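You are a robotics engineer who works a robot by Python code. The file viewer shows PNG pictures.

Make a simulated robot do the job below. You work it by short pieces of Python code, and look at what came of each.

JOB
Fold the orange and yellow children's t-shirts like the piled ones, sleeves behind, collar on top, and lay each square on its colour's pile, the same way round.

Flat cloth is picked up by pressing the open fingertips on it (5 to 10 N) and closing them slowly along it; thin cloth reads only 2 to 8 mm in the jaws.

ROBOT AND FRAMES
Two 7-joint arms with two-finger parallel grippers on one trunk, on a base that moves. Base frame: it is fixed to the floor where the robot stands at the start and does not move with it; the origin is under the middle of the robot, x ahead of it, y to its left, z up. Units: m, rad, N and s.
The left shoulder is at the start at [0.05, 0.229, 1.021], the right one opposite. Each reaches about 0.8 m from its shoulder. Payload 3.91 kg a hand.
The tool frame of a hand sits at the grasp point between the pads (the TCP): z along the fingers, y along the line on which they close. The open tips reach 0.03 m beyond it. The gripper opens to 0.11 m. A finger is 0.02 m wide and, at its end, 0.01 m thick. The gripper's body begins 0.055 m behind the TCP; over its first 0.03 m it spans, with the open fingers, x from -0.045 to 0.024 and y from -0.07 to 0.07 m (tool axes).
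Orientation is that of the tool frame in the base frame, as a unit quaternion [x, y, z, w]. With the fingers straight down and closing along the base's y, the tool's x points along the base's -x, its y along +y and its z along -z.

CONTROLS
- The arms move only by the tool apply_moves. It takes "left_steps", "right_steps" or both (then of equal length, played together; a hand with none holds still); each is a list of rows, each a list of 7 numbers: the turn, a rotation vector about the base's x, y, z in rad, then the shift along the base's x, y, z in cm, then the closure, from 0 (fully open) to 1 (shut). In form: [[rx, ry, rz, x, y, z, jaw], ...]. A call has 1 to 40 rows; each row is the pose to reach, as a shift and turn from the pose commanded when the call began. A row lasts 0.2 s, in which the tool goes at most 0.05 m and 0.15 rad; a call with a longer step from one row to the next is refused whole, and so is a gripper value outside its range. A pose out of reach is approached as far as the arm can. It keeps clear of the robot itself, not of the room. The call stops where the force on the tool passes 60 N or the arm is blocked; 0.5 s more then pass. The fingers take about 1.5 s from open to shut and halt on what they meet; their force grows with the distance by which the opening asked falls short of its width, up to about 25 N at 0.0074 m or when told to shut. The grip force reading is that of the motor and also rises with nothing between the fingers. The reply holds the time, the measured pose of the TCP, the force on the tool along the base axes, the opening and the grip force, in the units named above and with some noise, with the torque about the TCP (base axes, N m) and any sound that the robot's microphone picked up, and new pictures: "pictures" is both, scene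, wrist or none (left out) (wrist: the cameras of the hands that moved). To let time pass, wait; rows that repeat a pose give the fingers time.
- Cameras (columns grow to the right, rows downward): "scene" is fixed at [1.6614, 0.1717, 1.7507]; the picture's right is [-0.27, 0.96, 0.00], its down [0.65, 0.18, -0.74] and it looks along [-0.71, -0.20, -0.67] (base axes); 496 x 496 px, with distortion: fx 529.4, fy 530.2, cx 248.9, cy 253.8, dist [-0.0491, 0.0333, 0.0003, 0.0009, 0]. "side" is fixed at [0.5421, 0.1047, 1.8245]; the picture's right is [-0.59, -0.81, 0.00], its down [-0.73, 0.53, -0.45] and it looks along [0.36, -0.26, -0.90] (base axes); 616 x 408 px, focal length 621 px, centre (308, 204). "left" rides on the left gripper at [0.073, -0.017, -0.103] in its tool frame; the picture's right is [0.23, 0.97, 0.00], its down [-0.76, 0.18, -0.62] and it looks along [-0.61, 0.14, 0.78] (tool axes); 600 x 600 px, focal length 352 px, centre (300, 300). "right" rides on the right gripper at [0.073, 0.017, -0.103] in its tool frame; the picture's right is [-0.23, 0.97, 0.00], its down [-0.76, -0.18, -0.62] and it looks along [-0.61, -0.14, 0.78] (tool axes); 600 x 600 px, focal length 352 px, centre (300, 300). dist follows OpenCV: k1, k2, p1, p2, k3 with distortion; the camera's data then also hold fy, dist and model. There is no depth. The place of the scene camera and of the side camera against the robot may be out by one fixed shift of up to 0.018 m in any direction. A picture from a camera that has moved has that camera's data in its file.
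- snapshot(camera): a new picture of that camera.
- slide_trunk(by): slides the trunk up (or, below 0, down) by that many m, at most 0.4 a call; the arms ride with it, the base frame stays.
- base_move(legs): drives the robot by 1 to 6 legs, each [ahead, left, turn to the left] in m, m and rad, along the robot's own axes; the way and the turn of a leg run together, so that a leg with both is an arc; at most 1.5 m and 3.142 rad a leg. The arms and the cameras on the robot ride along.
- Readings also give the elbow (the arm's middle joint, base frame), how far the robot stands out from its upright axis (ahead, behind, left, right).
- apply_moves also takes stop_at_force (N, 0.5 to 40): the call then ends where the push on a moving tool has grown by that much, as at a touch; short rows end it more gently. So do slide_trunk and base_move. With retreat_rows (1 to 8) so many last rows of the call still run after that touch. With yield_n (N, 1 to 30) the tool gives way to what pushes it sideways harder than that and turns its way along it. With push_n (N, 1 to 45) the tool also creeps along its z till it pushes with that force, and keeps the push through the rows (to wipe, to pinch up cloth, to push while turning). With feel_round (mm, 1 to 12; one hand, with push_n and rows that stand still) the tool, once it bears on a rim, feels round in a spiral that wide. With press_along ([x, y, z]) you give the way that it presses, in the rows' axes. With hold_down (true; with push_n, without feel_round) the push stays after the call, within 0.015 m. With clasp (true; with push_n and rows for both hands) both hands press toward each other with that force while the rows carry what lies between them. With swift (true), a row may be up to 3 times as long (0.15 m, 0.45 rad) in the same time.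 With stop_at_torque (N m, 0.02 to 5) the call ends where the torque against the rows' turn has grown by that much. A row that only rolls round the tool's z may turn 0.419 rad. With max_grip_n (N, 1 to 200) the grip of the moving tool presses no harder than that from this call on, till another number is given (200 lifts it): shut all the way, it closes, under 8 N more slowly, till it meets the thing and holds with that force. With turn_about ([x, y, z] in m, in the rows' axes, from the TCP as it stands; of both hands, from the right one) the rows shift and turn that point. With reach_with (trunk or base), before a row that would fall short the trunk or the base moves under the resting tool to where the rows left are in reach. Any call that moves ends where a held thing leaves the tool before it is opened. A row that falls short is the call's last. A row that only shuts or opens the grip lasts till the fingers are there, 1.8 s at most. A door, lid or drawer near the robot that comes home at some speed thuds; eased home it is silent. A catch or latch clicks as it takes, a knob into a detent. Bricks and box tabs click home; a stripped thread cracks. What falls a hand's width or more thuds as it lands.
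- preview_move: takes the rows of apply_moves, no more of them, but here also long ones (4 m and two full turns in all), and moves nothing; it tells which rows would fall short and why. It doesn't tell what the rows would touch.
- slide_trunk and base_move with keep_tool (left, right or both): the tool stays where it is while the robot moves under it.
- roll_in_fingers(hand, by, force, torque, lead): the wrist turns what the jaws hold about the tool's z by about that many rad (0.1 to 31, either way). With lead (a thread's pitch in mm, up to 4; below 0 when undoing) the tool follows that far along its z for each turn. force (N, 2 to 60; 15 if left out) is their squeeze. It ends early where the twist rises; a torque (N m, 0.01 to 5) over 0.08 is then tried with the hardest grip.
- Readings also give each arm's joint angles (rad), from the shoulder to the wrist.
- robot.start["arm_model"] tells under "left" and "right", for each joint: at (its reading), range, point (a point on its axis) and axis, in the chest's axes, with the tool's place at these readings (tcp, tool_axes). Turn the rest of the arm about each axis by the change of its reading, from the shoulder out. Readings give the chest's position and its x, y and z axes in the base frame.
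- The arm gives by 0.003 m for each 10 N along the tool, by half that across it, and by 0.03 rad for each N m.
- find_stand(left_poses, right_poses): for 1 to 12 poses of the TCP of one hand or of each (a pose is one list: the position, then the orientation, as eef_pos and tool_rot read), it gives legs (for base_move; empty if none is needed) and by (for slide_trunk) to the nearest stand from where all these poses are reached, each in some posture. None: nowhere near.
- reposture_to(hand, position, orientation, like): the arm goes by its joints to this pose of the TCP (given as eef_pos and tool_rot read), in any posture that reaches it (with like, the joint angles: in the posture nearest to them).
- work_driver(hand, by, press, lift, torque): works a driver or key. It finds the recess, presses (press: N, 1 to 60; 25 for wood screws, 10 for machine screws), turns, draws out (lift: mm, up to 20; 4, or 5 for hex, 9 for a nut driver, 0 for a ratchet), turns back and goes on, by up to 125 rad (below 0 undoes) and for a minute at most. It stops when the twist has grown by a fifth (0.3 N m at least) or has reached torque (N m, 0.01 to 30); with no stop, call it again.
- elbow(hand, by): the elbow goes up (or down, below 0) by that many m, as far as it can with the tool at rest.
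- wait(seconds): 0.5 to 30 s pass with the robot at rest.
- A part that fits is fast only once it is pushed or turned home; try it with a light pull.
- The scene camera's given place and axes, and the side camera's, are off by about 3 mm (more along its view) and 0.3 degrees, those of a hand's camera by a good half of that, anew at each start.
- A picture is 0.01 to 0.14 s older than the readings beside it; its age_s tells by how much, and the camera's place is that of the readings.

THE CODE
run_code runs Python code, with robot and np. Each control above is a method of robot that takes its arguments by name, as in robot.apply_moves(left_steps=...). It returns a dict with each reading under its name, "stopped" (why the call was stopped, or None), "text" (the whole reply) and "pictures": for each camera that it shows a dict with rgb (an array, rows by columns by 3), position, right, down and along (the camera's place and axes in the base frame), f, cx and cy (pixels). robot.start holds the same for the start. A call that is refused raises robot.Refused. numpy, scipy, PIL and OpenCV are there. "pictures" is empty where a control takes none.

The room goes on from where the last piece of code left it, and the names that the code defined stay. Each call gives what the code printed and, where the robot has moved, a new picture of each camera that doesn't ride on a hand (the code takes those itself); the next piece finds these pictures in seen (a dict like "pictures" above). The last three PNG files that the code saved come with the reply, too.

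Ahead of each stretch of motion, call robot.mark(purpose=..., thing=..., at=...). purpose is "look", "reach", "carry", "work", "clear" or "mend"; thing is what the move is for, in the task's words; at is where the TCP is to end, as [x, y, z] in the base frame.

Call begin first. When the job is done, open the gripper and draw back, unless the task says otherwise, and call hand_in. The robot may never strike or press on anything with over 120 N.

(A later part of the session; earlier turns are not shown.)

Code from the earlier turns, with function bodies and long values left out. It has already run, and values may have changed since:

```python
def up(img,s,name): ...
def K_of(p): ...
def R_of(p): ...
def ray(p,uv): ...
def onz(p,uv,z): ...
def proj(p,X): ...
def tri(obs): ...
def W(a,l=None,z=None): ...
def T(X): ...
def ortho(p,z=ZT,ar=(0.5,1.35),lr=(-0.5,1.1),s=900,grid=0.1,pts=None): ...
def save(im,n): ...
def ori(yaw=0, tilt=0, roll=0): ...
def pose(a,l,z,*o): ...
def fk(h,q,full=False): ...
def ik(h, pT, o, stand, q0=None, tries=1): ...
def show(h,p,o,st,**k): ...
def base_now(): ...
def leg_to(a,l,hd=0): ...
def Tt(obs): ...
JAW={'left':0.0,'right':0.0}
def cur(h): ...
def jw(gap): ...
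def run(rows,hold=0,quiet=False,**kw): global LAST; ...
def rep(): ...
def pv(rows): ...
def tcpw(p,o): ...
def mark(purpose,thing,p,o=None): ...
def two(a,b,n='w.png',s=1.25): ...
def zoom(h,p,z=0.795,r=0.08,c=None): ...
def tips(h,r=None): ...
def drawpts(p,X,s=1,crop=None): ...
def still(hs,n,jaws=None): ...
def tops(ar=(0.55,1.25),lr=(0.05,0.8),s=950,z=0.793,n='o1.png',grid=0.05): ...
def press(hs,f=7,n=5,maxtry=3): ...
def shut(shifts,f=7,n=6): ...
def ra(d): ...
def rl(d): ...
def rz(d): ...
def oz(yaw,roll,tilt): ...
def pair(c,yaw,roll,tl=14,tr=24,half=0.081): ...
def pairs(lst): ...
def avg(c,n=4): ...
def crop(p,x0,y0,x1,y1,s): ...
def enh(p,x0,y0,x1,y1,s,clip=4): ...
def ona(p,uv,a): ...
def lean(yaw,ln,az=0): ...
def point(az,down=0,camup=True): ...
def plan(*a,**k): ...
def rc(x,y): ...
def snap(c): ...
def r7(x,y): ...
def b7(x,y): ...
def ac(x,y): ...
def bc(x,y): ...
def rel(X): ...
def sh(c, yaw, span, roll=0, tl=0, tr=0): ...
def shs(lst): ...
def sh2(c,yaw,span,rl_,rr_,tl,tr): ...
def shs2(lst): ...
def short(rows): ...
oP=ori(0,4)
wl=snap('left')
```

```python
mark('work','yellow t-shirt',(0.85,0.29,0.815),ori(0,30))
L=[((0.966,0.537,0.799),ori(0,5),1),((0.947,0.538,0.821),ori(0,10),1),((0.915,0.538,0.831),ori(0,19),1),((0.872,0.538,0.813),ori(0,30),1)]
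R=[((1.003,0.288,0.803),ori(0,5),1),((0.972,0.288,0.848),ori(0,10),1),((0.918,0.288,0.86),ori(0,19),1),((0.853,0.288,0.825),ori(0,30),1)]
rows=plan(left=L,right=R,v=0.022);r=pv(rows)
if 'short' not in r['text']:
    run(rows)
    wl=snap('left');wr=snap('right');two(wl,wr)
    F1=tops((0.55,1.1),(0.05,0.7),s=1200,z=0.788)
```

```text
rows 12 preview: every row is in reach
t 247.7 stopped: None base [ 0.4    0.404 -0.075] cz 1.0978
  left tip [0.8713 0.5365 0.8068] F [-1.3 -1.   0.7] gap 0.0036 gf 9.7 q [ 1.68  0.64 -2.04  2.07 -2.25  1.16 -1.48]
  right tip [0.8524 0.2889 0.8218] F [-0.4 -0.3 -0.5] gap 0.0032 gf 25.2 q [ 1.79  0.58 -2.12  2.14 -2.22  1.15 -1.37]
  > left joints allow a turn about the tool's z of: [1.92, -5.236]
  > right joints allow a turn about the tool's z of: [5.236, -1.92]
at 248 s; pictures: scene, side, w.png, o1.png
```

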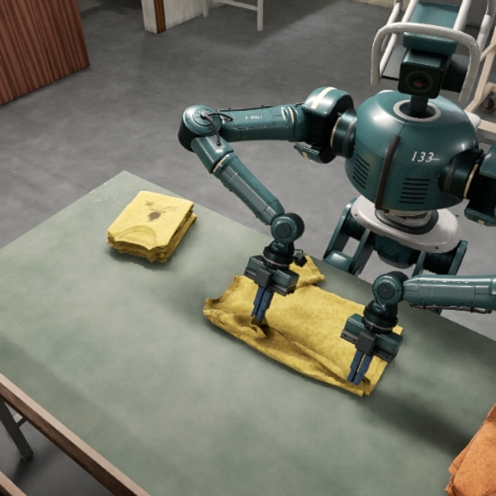

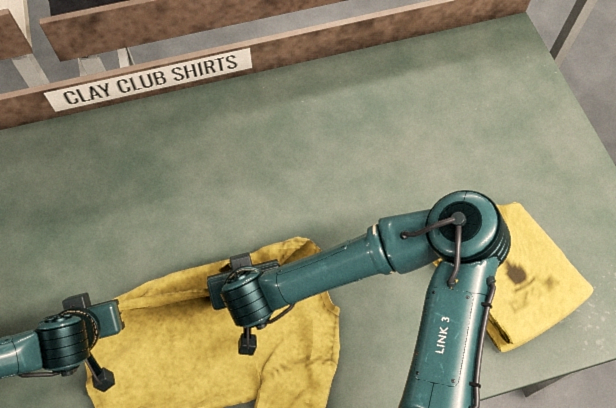

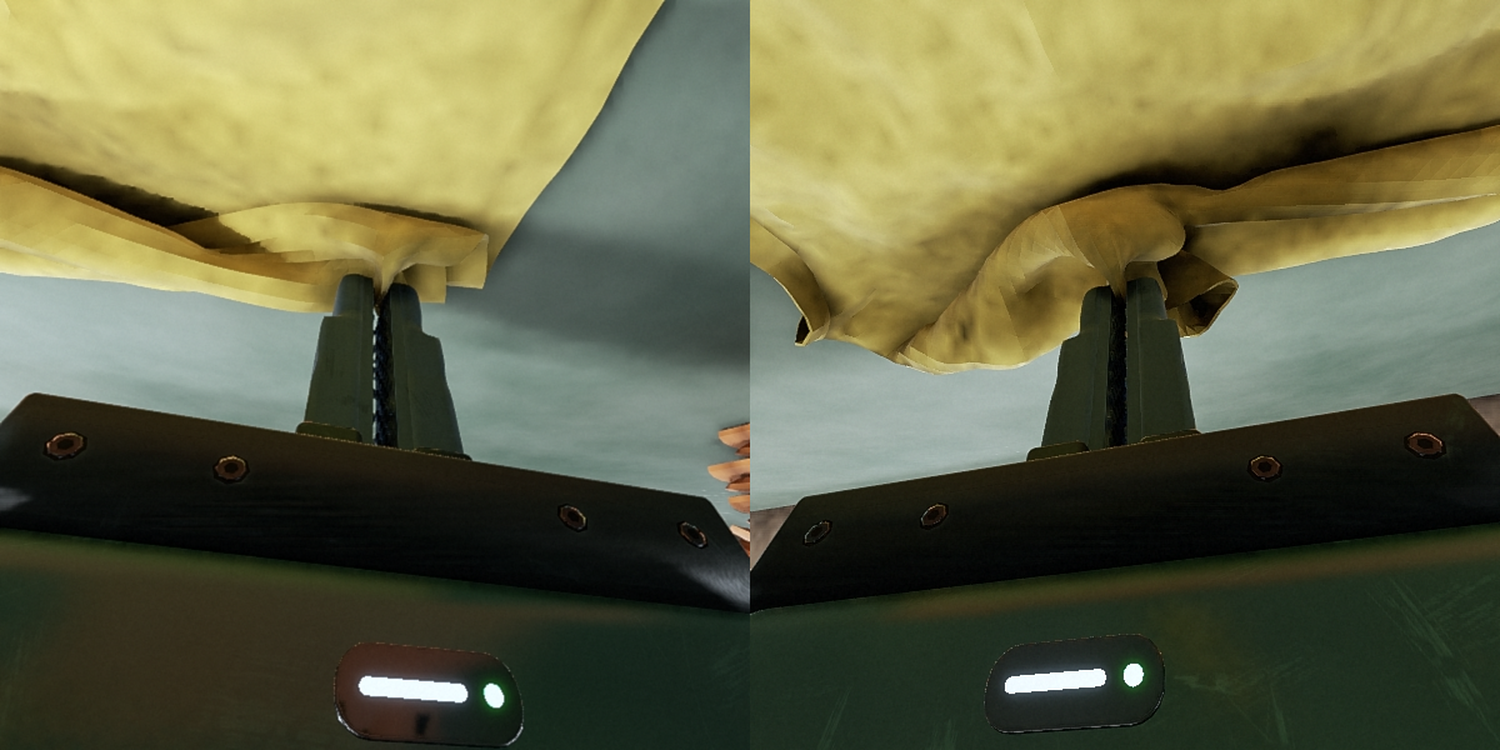

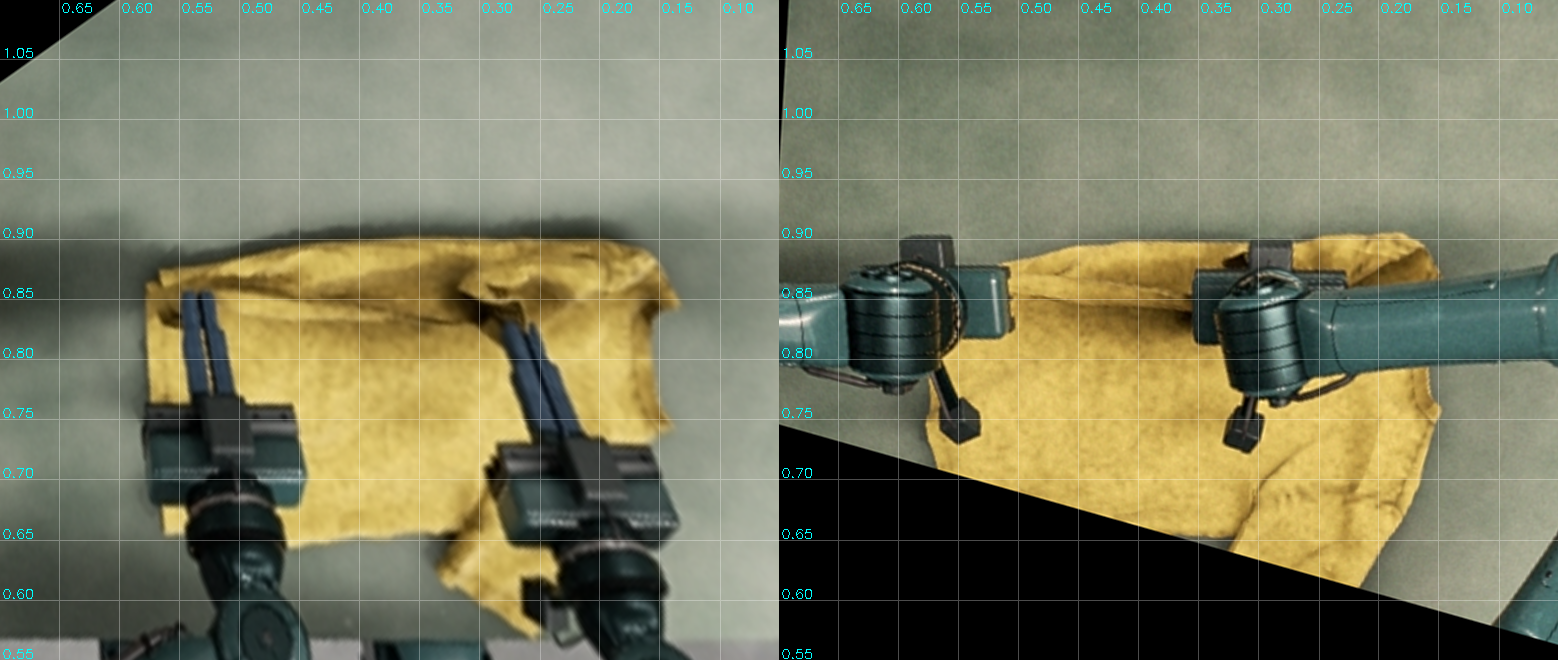

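```python
L=[((0.869,0.538,0.813),ori(0,42),1)]
R=[((0.822,0.289,0.818),ori(0,42),1)]
rows=plan(left=L,right=R,v=0.015,w=0.08);r=pv(rows)
if 'short' not in r['text']:
    run(rows)
    wl=snap('left');wr=snap('right');two(wl,wr)
    F1=tops((0.55,1.1),(0.05,0.7),s=1200,z=0.788)
    save(crop(avg('scene'),190,250,410,410,6),'c.png')
```

```text
rows 5 preview: every row is in reach
t 249.8 stopped: None base [ 0.4    0.404 -0.075] cz 1.0965
  left tip [0.8683 0.538  0.814 ] F [-1.9 -1.4  1.1] gap 0.0036 gf 9.7 q [ 1.65  0.65 -2.11  2.2  -2.61  1.27 -1.26]
  right tip [0.8224 0.2887 0.8174] F [-0.5 -0.1 -0.7] gap 0.0032 gf 25.2 q [ 1.72  0.55 -2.21  2.33 -2.61  1.37 -1.06]
  > left joints allow a turn about the tool's z of: [2.094, -4.887]
  > right joints allow a turn about the tool's z of: [4.712, -2.269]
at 250 s; pictures: scene, side, w.png, o1.png, c.png
```

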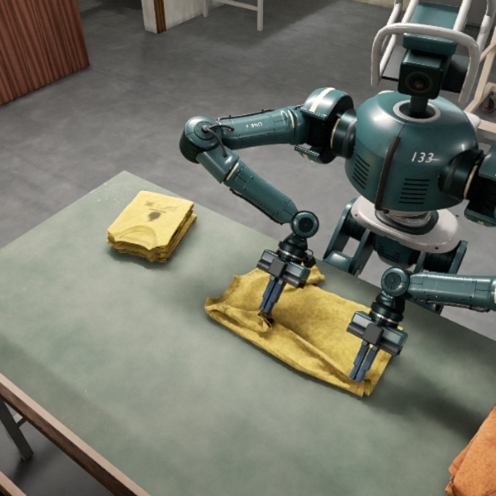

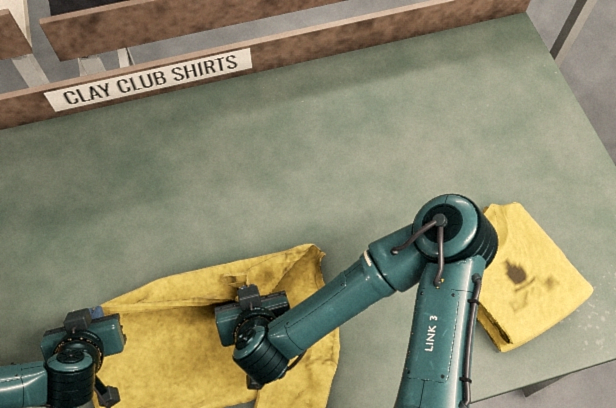

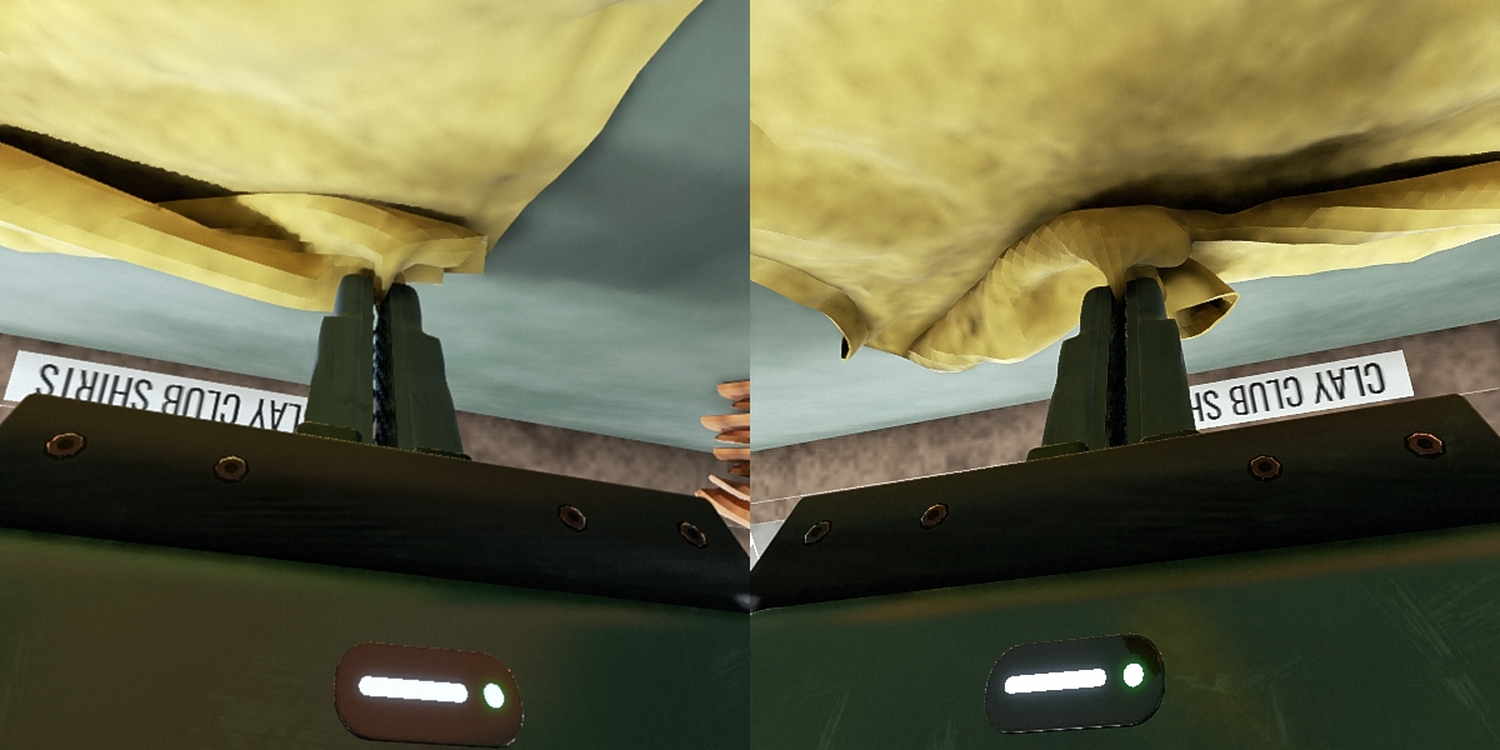

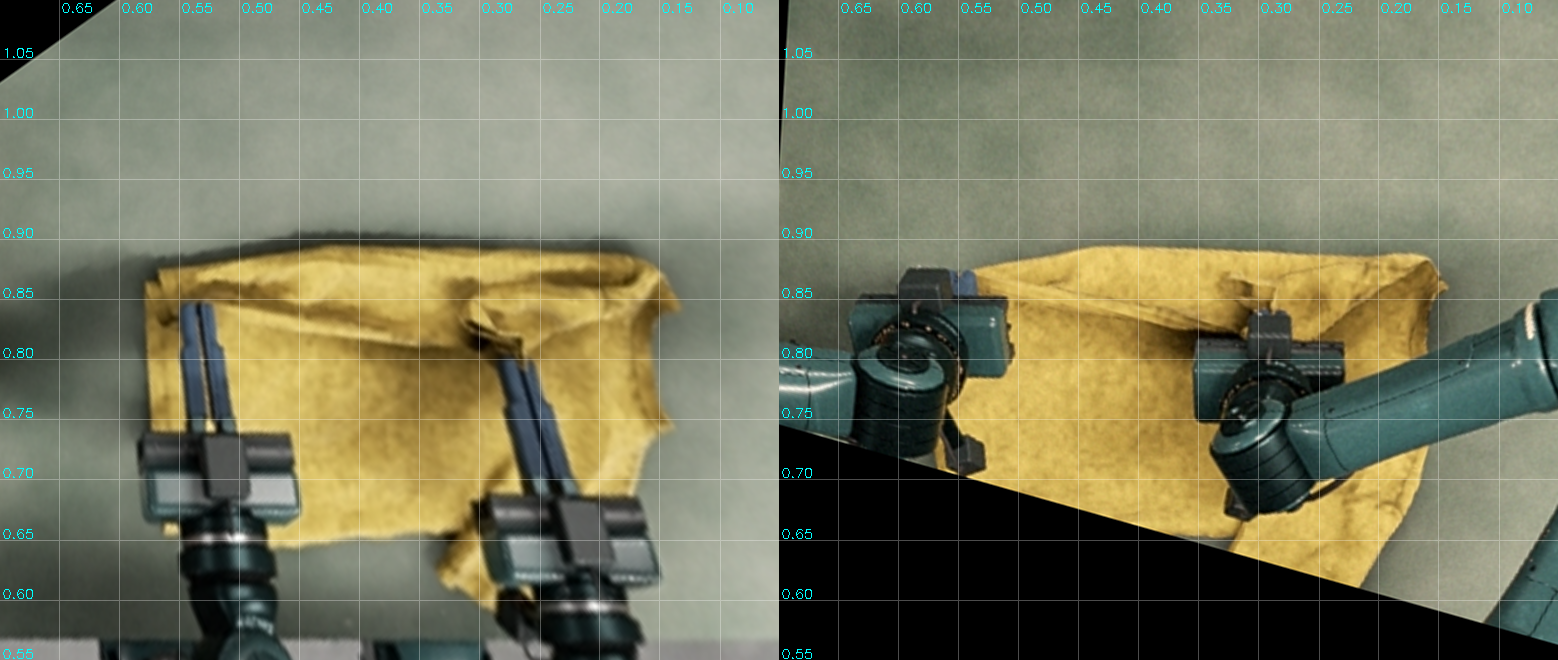

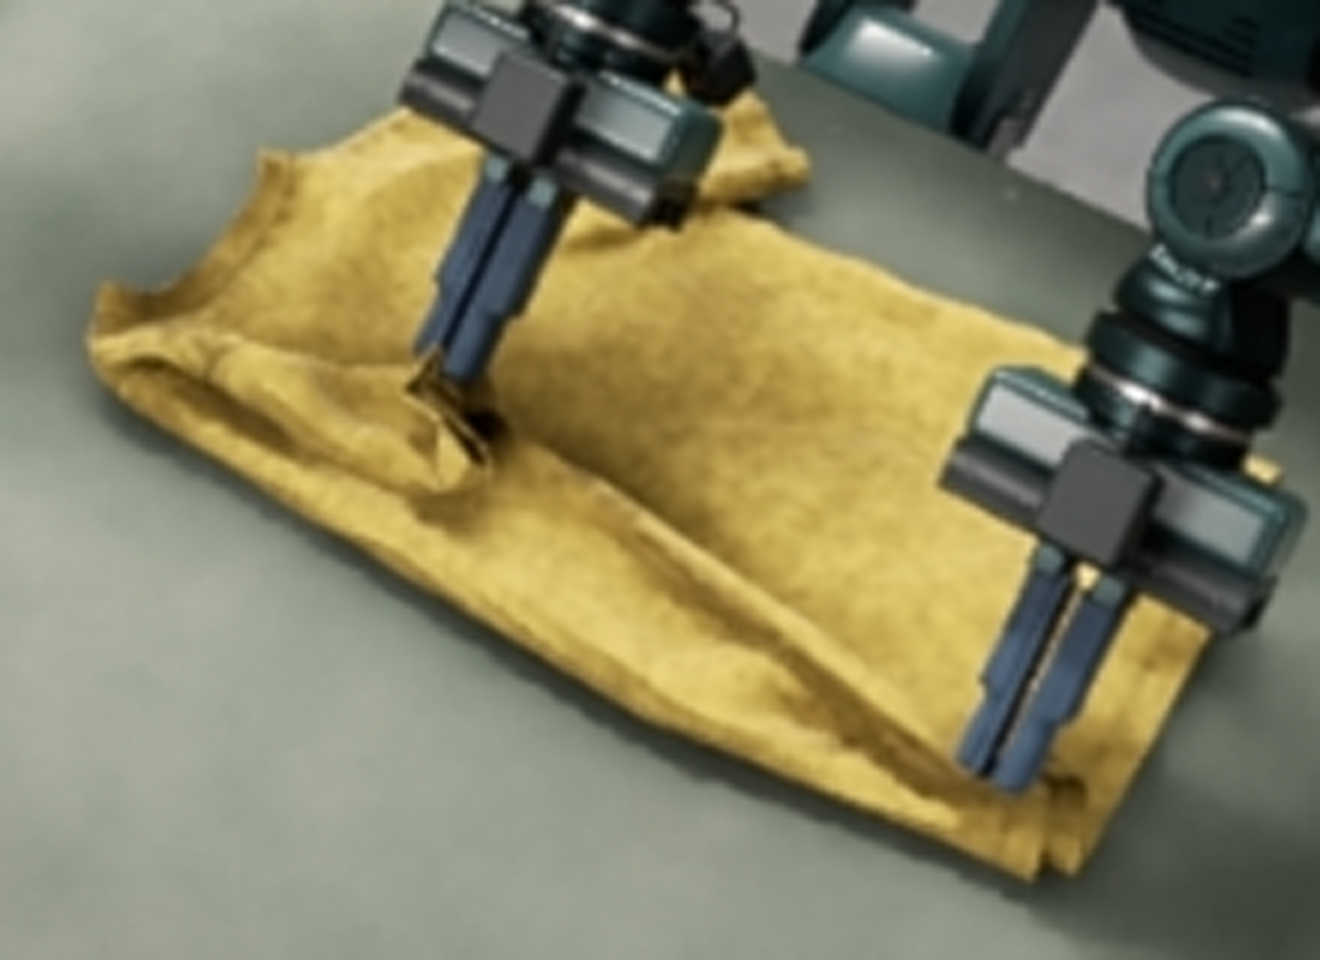

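```python
mark('clear','yellow t-shirt',(0.79,0.28,0.89),ori(0,0))
j=jw(0.036)
run(still(['left','right'],3,[1-(1-j)*k for k in (0.5,1,1)]),quiet=True)
L=[((0.85,0.54,0.84),ori(0,38),j),((0.83,0.545,0.885),ori(0,18),j),((0.815,0.548,0.89),ori(0,0),jw(0.032))]
R=[((0.805,0.289,0.845),ori(0,38),j),((0.79,0.285,0.885),ori(0,18),j),((0.775,0.28,0.89),ori(0,0),jw(0.032))]
rows=plan(left=L,right=R);r=pv(rows)
if 'short' not in r['text']:
    run(rows)
wl=snap('left');wr=snap('right');two(wl,wr)
F1=tops((0.55,1.1),(0.05,0.7),s=1200,z=0.788)
save(crop(avg('scene'),190,250,410,410,6),'c.png')
```

```text
rows 8 preview: every row is in reach
t 253.0 stopped: None base [ 0.4    0.404 -0.075] cz 1.097
  left tip [0.8147 0.5472 0.8902] F [-0.9  0.1  0. ] gap 0.0325 gf 0.1 q [ 1.86  0.68 -1.87  1.94 -1.4   1.39 -1.93]
  right tip [0.7746 0.2806 0.8905] F [-0.4 -0.1 -0.3] gap 0.0328 gf 0.0 q [ 1.94  0.66 -1.94  2.08 -1.38  1.32 -1.8 ]
  > left joints allow a turn about the tool's z of: [1.047, -5.061]
  > right joints allow a turn about the tool's z of: [5.061, -1.222]
at 253 s; pictures: scene, side, w.png, o1.png, c.png
```

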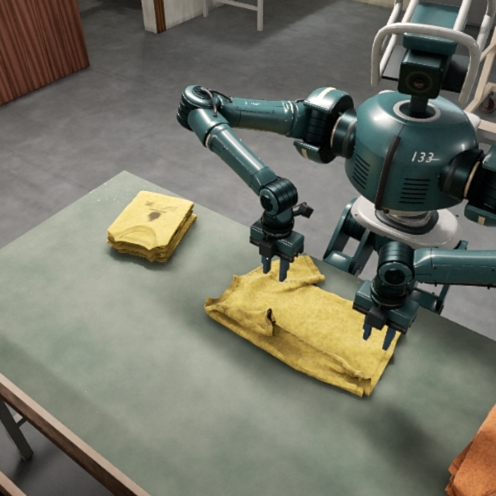

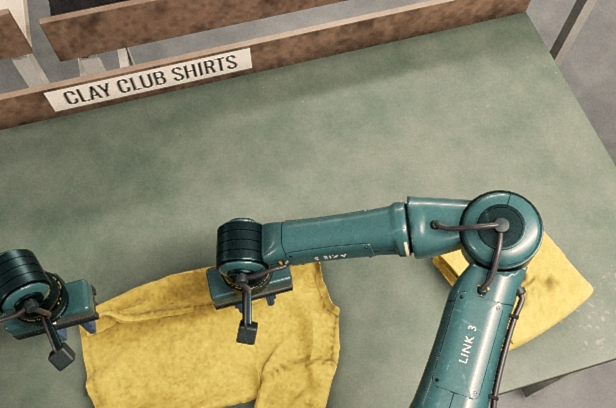

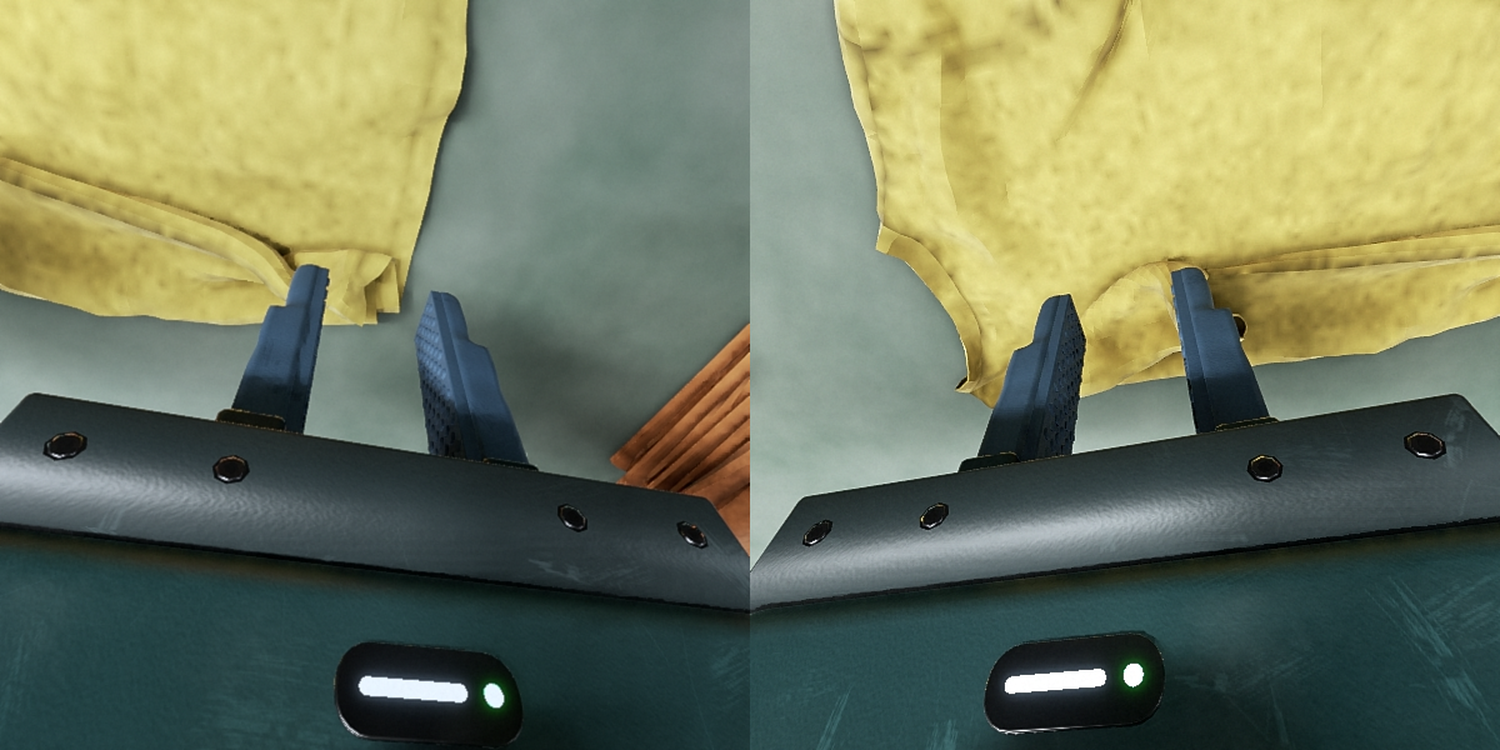

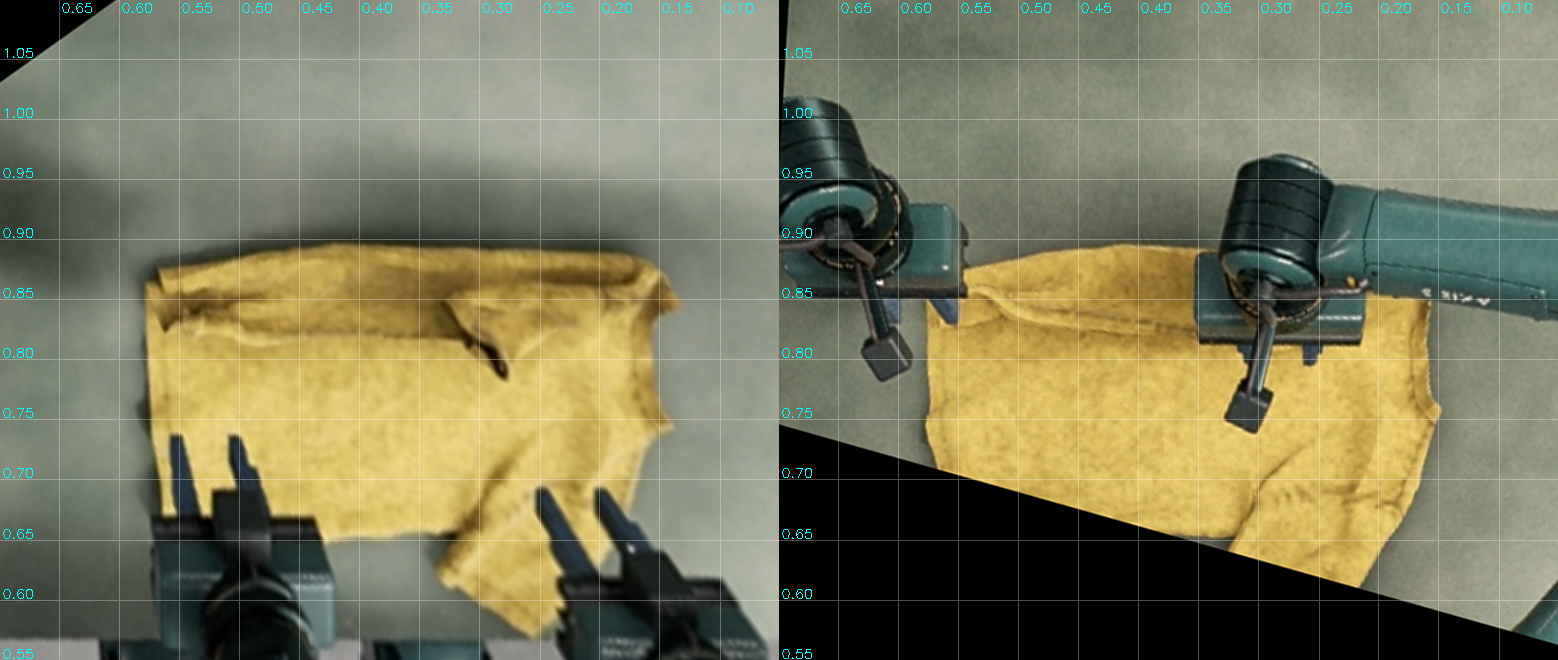

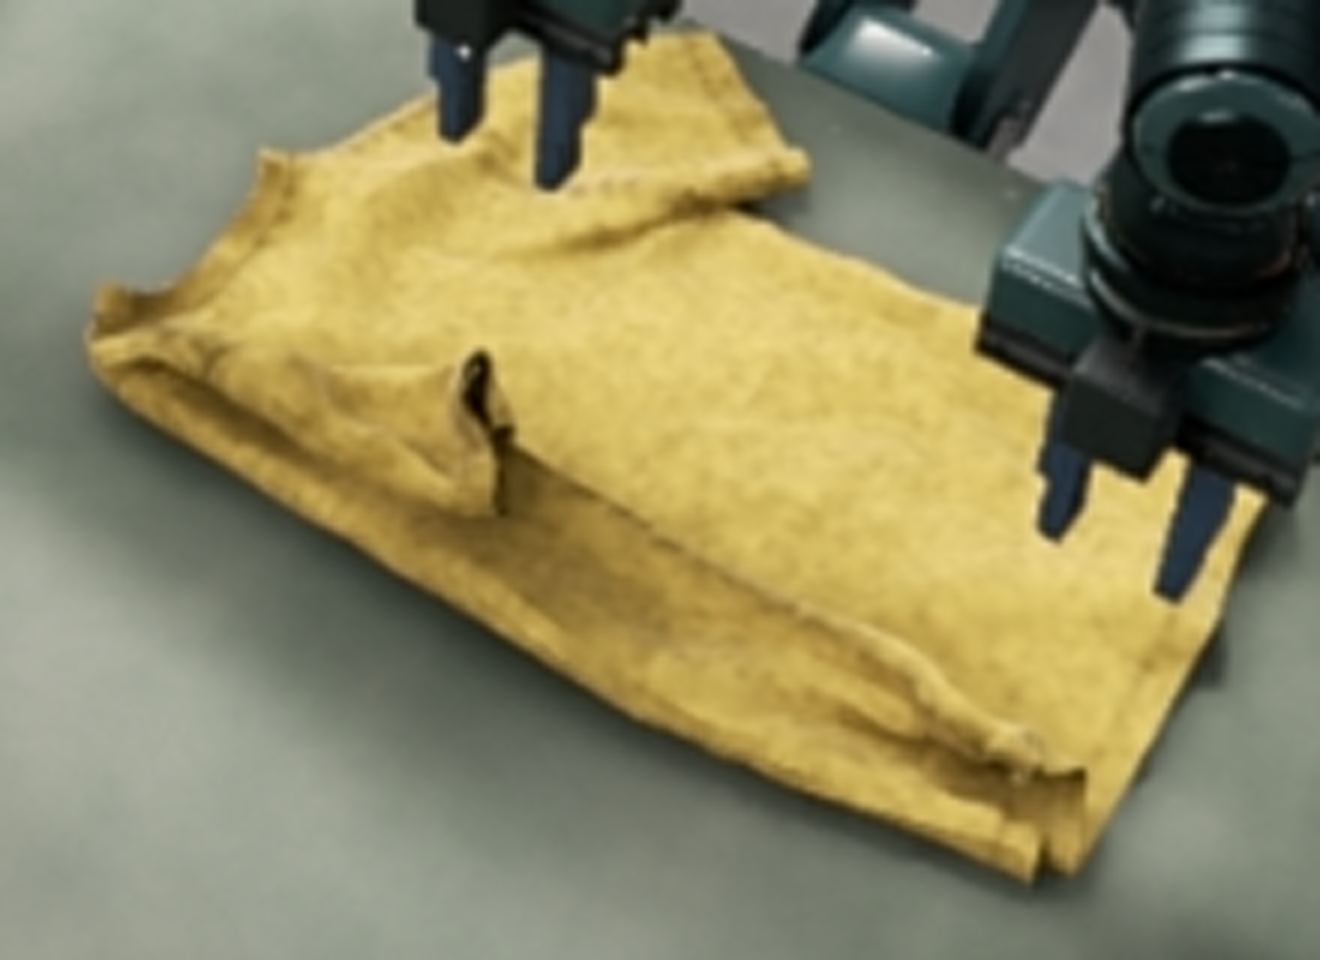

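```python
wl0=avg('left',3);wr0=avg('right',3)
mark('reach','yellow t-shirt',(0.66,0.545,0.89),ori(0,0))
LAST=robot.base_move(legs=[leg_to(0.26,0.405,0)]);rep()
wl=avg('left',3);wr=avg('right',3);two(wl,wr)
F1=tops((0.53,1.0),(0.05,0.7),s=1200,z=0.786)
b=avg('side',4)
save(np.hstack([enh(wl0,170,150,370,300,4,2),enh(b,70,270,170,345,8,2)]),'c.png')
```

```text
t 254.6 stopped: None base [0.259 0.403 0.211] cz 1.0972
  left tip [0.6738 0.5505 0.8904] F [-0.8 -0.3 -0.2] gap 0.0325 gf 0.2 q [ 1.86  0.68 -1.87  1.94 -1.4   1.39 -1.93]
  right tip [0.6342 0.2831 0.8908] F [-0.4  0.1 -0.2] gap 0.0328 gf 0.1 q [ 1.94  0.66 -1.94  2.08 -1.38  1.32 -1.8 ]
at 255 s; pictures: scene, side, w.png, o1.png, c.png
```

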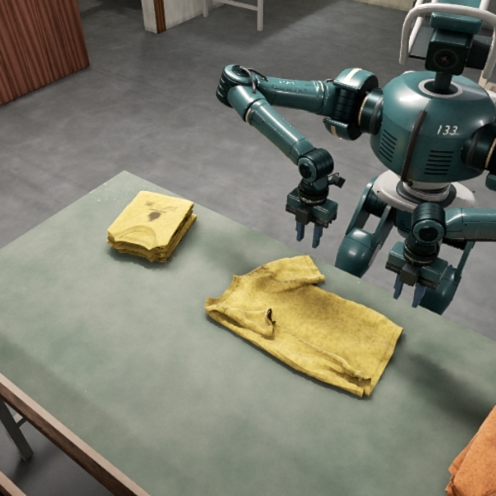

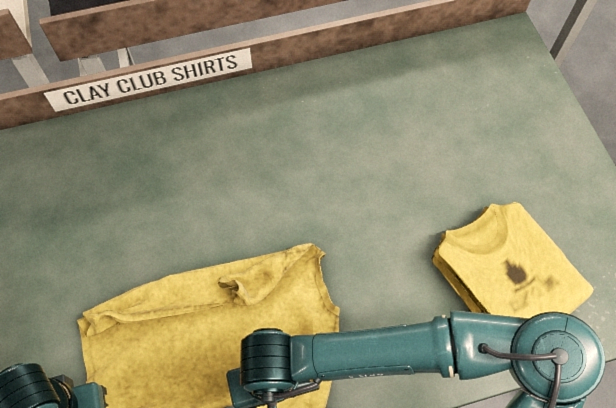

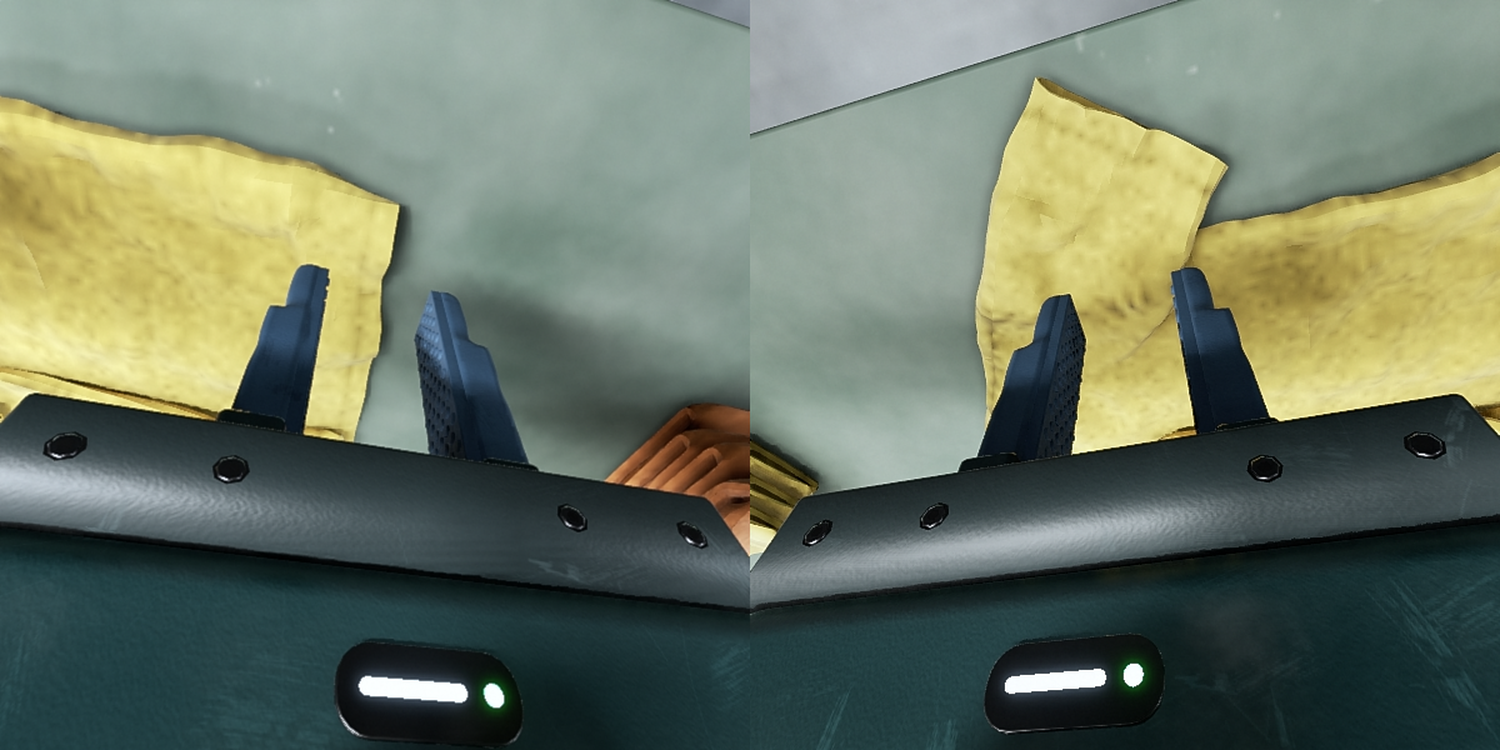

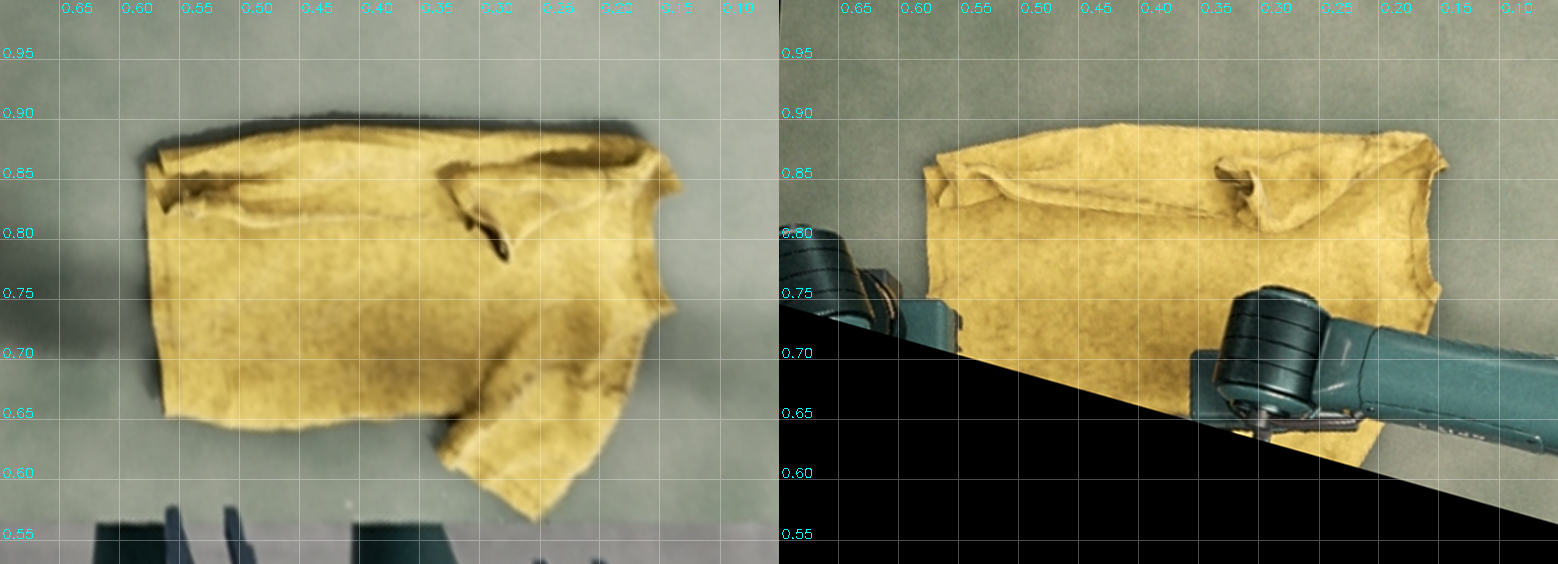

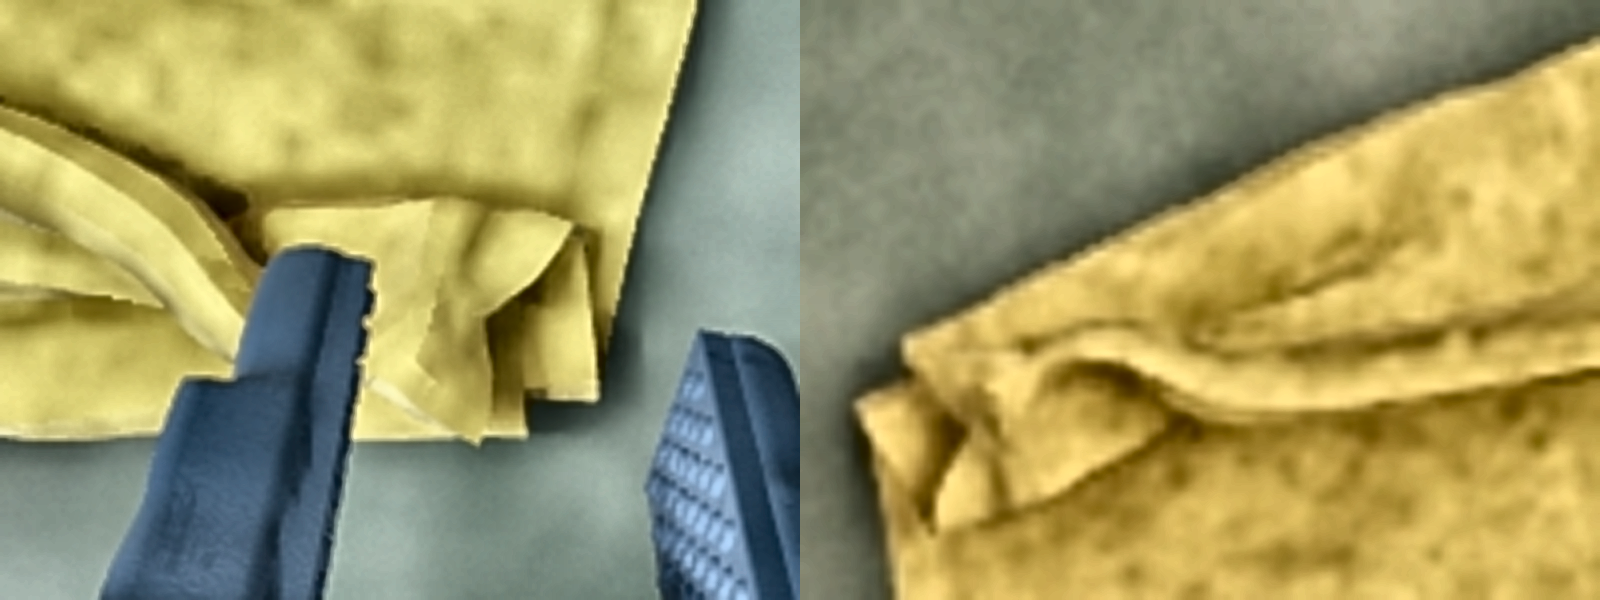

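```python
save(np.hstack([ortho(wl,0.785,(0.58,0.78),(0.42,0.62),3500,0.02),ortho(wr,0.785,(0.55,0.75),(0.17,0.37),3500,0.02)]),'c.png')
for t0 in [18]:
  for t1 in [-25,-35,-45]:
    L=[((0.68,0.545,0.79),ori(0,t0),1),((0.71,0.54,0.825),ori(0,(t0+t1)/2),1),((0.75,0.54,0.812),ori(0,t1),1)]
    R=[((0.61,0.277,0.785),ori(0,t0),1),((0.70,0.28,0.86),ori(0,(t0+t1)/2),1),((0.79,0.28,0.818),ori(0,t1),1)]
    rows=plan(left=L,right=R);print(t0,t1,len(rows['left_steps']),robot.preview_move(**rows)['text'][:700]);print()
```

```text
Traceback (most recent call last):
  File "code99", line 1, in <module>
    save(np.hstack([ortho(wl,0.785,(0.58,0.78),(0.42,0.62),3500,0.02),ortho(wr,0.785,(0.55,0.75),(0.17,0.37),3500,0.02)]),'c.png')
         ~~~~~~~~~^^^^^^^^^^^^^^^^^^^^^^^^^^^^^^^^^^^^^^^^^^^^^^^^^^^^^^^^^^^^^^^^^^^^^^^^^^^^^^^^^^^^^^^^^^^^^^^^^^^^^^^
ValueError: all the input array dimensions except for the concatenation axis must match exactly, but along dimension 0, the array at index 0 has size 700 and the array at index 1 has size 699
at 255 s; pictures: none, as the robot has not moved
```

```python
def hs(*ims):
    h=min(i.shape[0] for i in ims);return np.hstack([i[:h] for i in ims])
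save(hs(ortho(wl,0.785,(0.58,0.78),(0.42,0.62),3500,0.02),ortho(wr,0.785,(0.55,0.75),(0.17,0.37),3500,0.02)),'c.png')
for t0 in [18]:
  for t1 in [-25,-35,-45]:
    L=[((0.68,0.545,0.79),ori(0,t0),1),((0.71,0.54,0.825),ori(0,(t0+t1)/2),1),((0.75,0.54,0.812),ori(0,t1),1)]
    R=[((0.61,0.277,0.785),ori(0,t0),1),((0.70,0.28,0.86),ori(0,(t0+t1)/2),1),((0.79,0.28,0.818),ori(0,t1),1)]
    rows=plan(left=L,right=R);print(t0,t1,len(rows['left_steps']),robot.preview_move(**rows)['text'][:700]);print()
```

```text
18 -25 12 every row is in reach

18 -35 13 right hand would fall short: row 13 (row 13: the arm is stretched; short by 0.01 m and 0.035 rad; no clear posture reaches the last pose from here; it does with the base 0.1 m ahead and 0.0 to the left; it does with the tool turned by [0.157, -0.454, -0.209] rad about the base axes; with reach_with the robot looks for a place from which the rows are in reach)

18 -45 14 left hand would fall short: row 14 (row 14: joint 6 at its end (1 is at the shoulder); short by 0.004 m and 0.035 rad; no clear posture reaches the last pose from here; it does with the base 0.1 m ahead and 0.0 to the left; it does with the tool turned by [0.122, -0.436, -0.262] rad about the base axes; with reach_with the robot looks for a place from which the rows are in reach)
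right hand would fall short: row 13, 14 (row 13: joint 3, 6 at its end (1 is at the shoulder); short by 0.022 m and 0.087 rad; no clear posture reaches the last pose from here; it does with the base 0.1 m ahead and 0.0 to the left; it does with the tool turned by [-0.175, -0.489, 0.0] rad about the base axes; with r
at 255 s; pictures: scene, side, c.png
```

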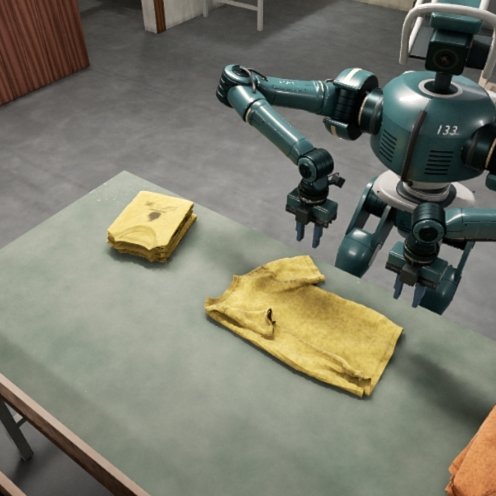

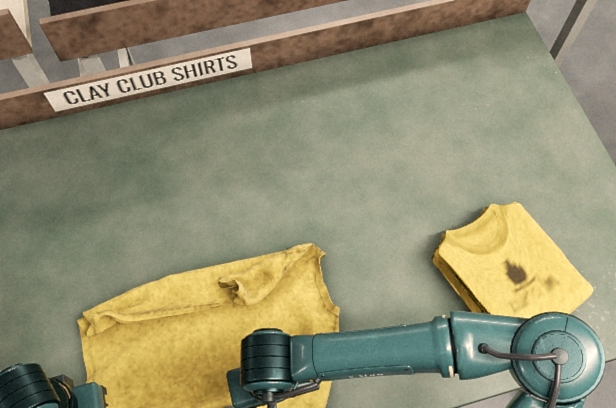

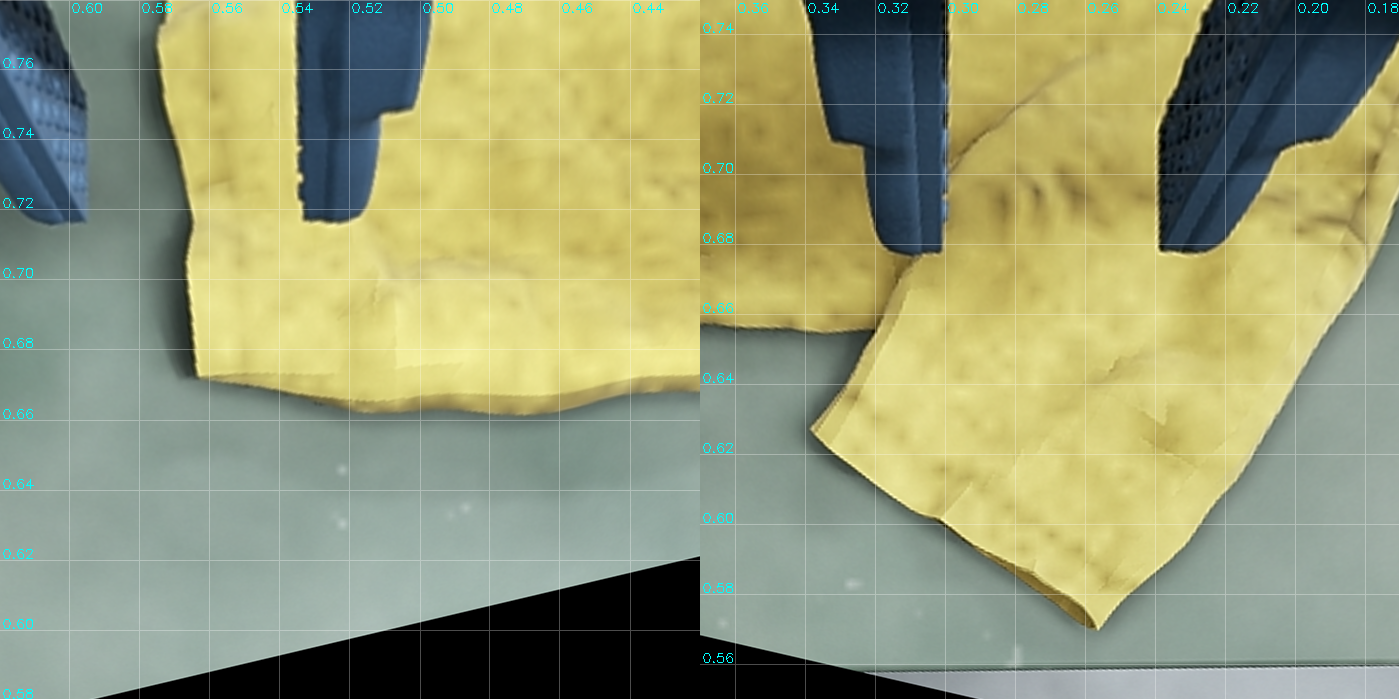

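```python
oP=ori(0,20)
mark('reach','yellow t-shirt',(0.686,0.540,0.788),oP)
rows=plan(left=[((0.684,0.541,0.83),oP,jw(0.032)),((0.686,0.540,0.803),oP,jw(0.032))],
          right=[((0.612,0.27,0.83),oP,jw(0.032)),((0.610,0.268,0.801),oP,jw(0.032))])
r=pv(rows)
if 'short' not in r['text']:
    run(rows)
    wl=snap('left');wr=snap('right');two(wl,wr)
    save(hs(zoom('left',wl,0.786,0.06),zoom('right',wr,0.783,0.06)),'c.png')
```

```text
rows 6 preview: every row is in reach
t 256.8 stopped: None base [0.258 0.403 0.211] cz 1.0981
  left tip [0.6852 0.5402 0.803 ] F [-1.3 -0.7  0.5] gap 0.0325 gf 0.1 q [ 1.7   0.66 -2.03  2.13 -2.07  1.18 -1.53]
  right tip [0.6104 0.268  0.8007] F [-0.5 -0.4 -0.3] gap 0.0328 gf 0.1 q [ 1.78  0.68 -2.17  2.39 -2.18  1.21 -1.28]
  > left joints allow a turn about the tool's z of: [1.745, -5.411]
  > right joints allow a turn about the tool's z of: [5.061, -1.92]
at 257 s; pictures: scene, side, w.png, c.png
```

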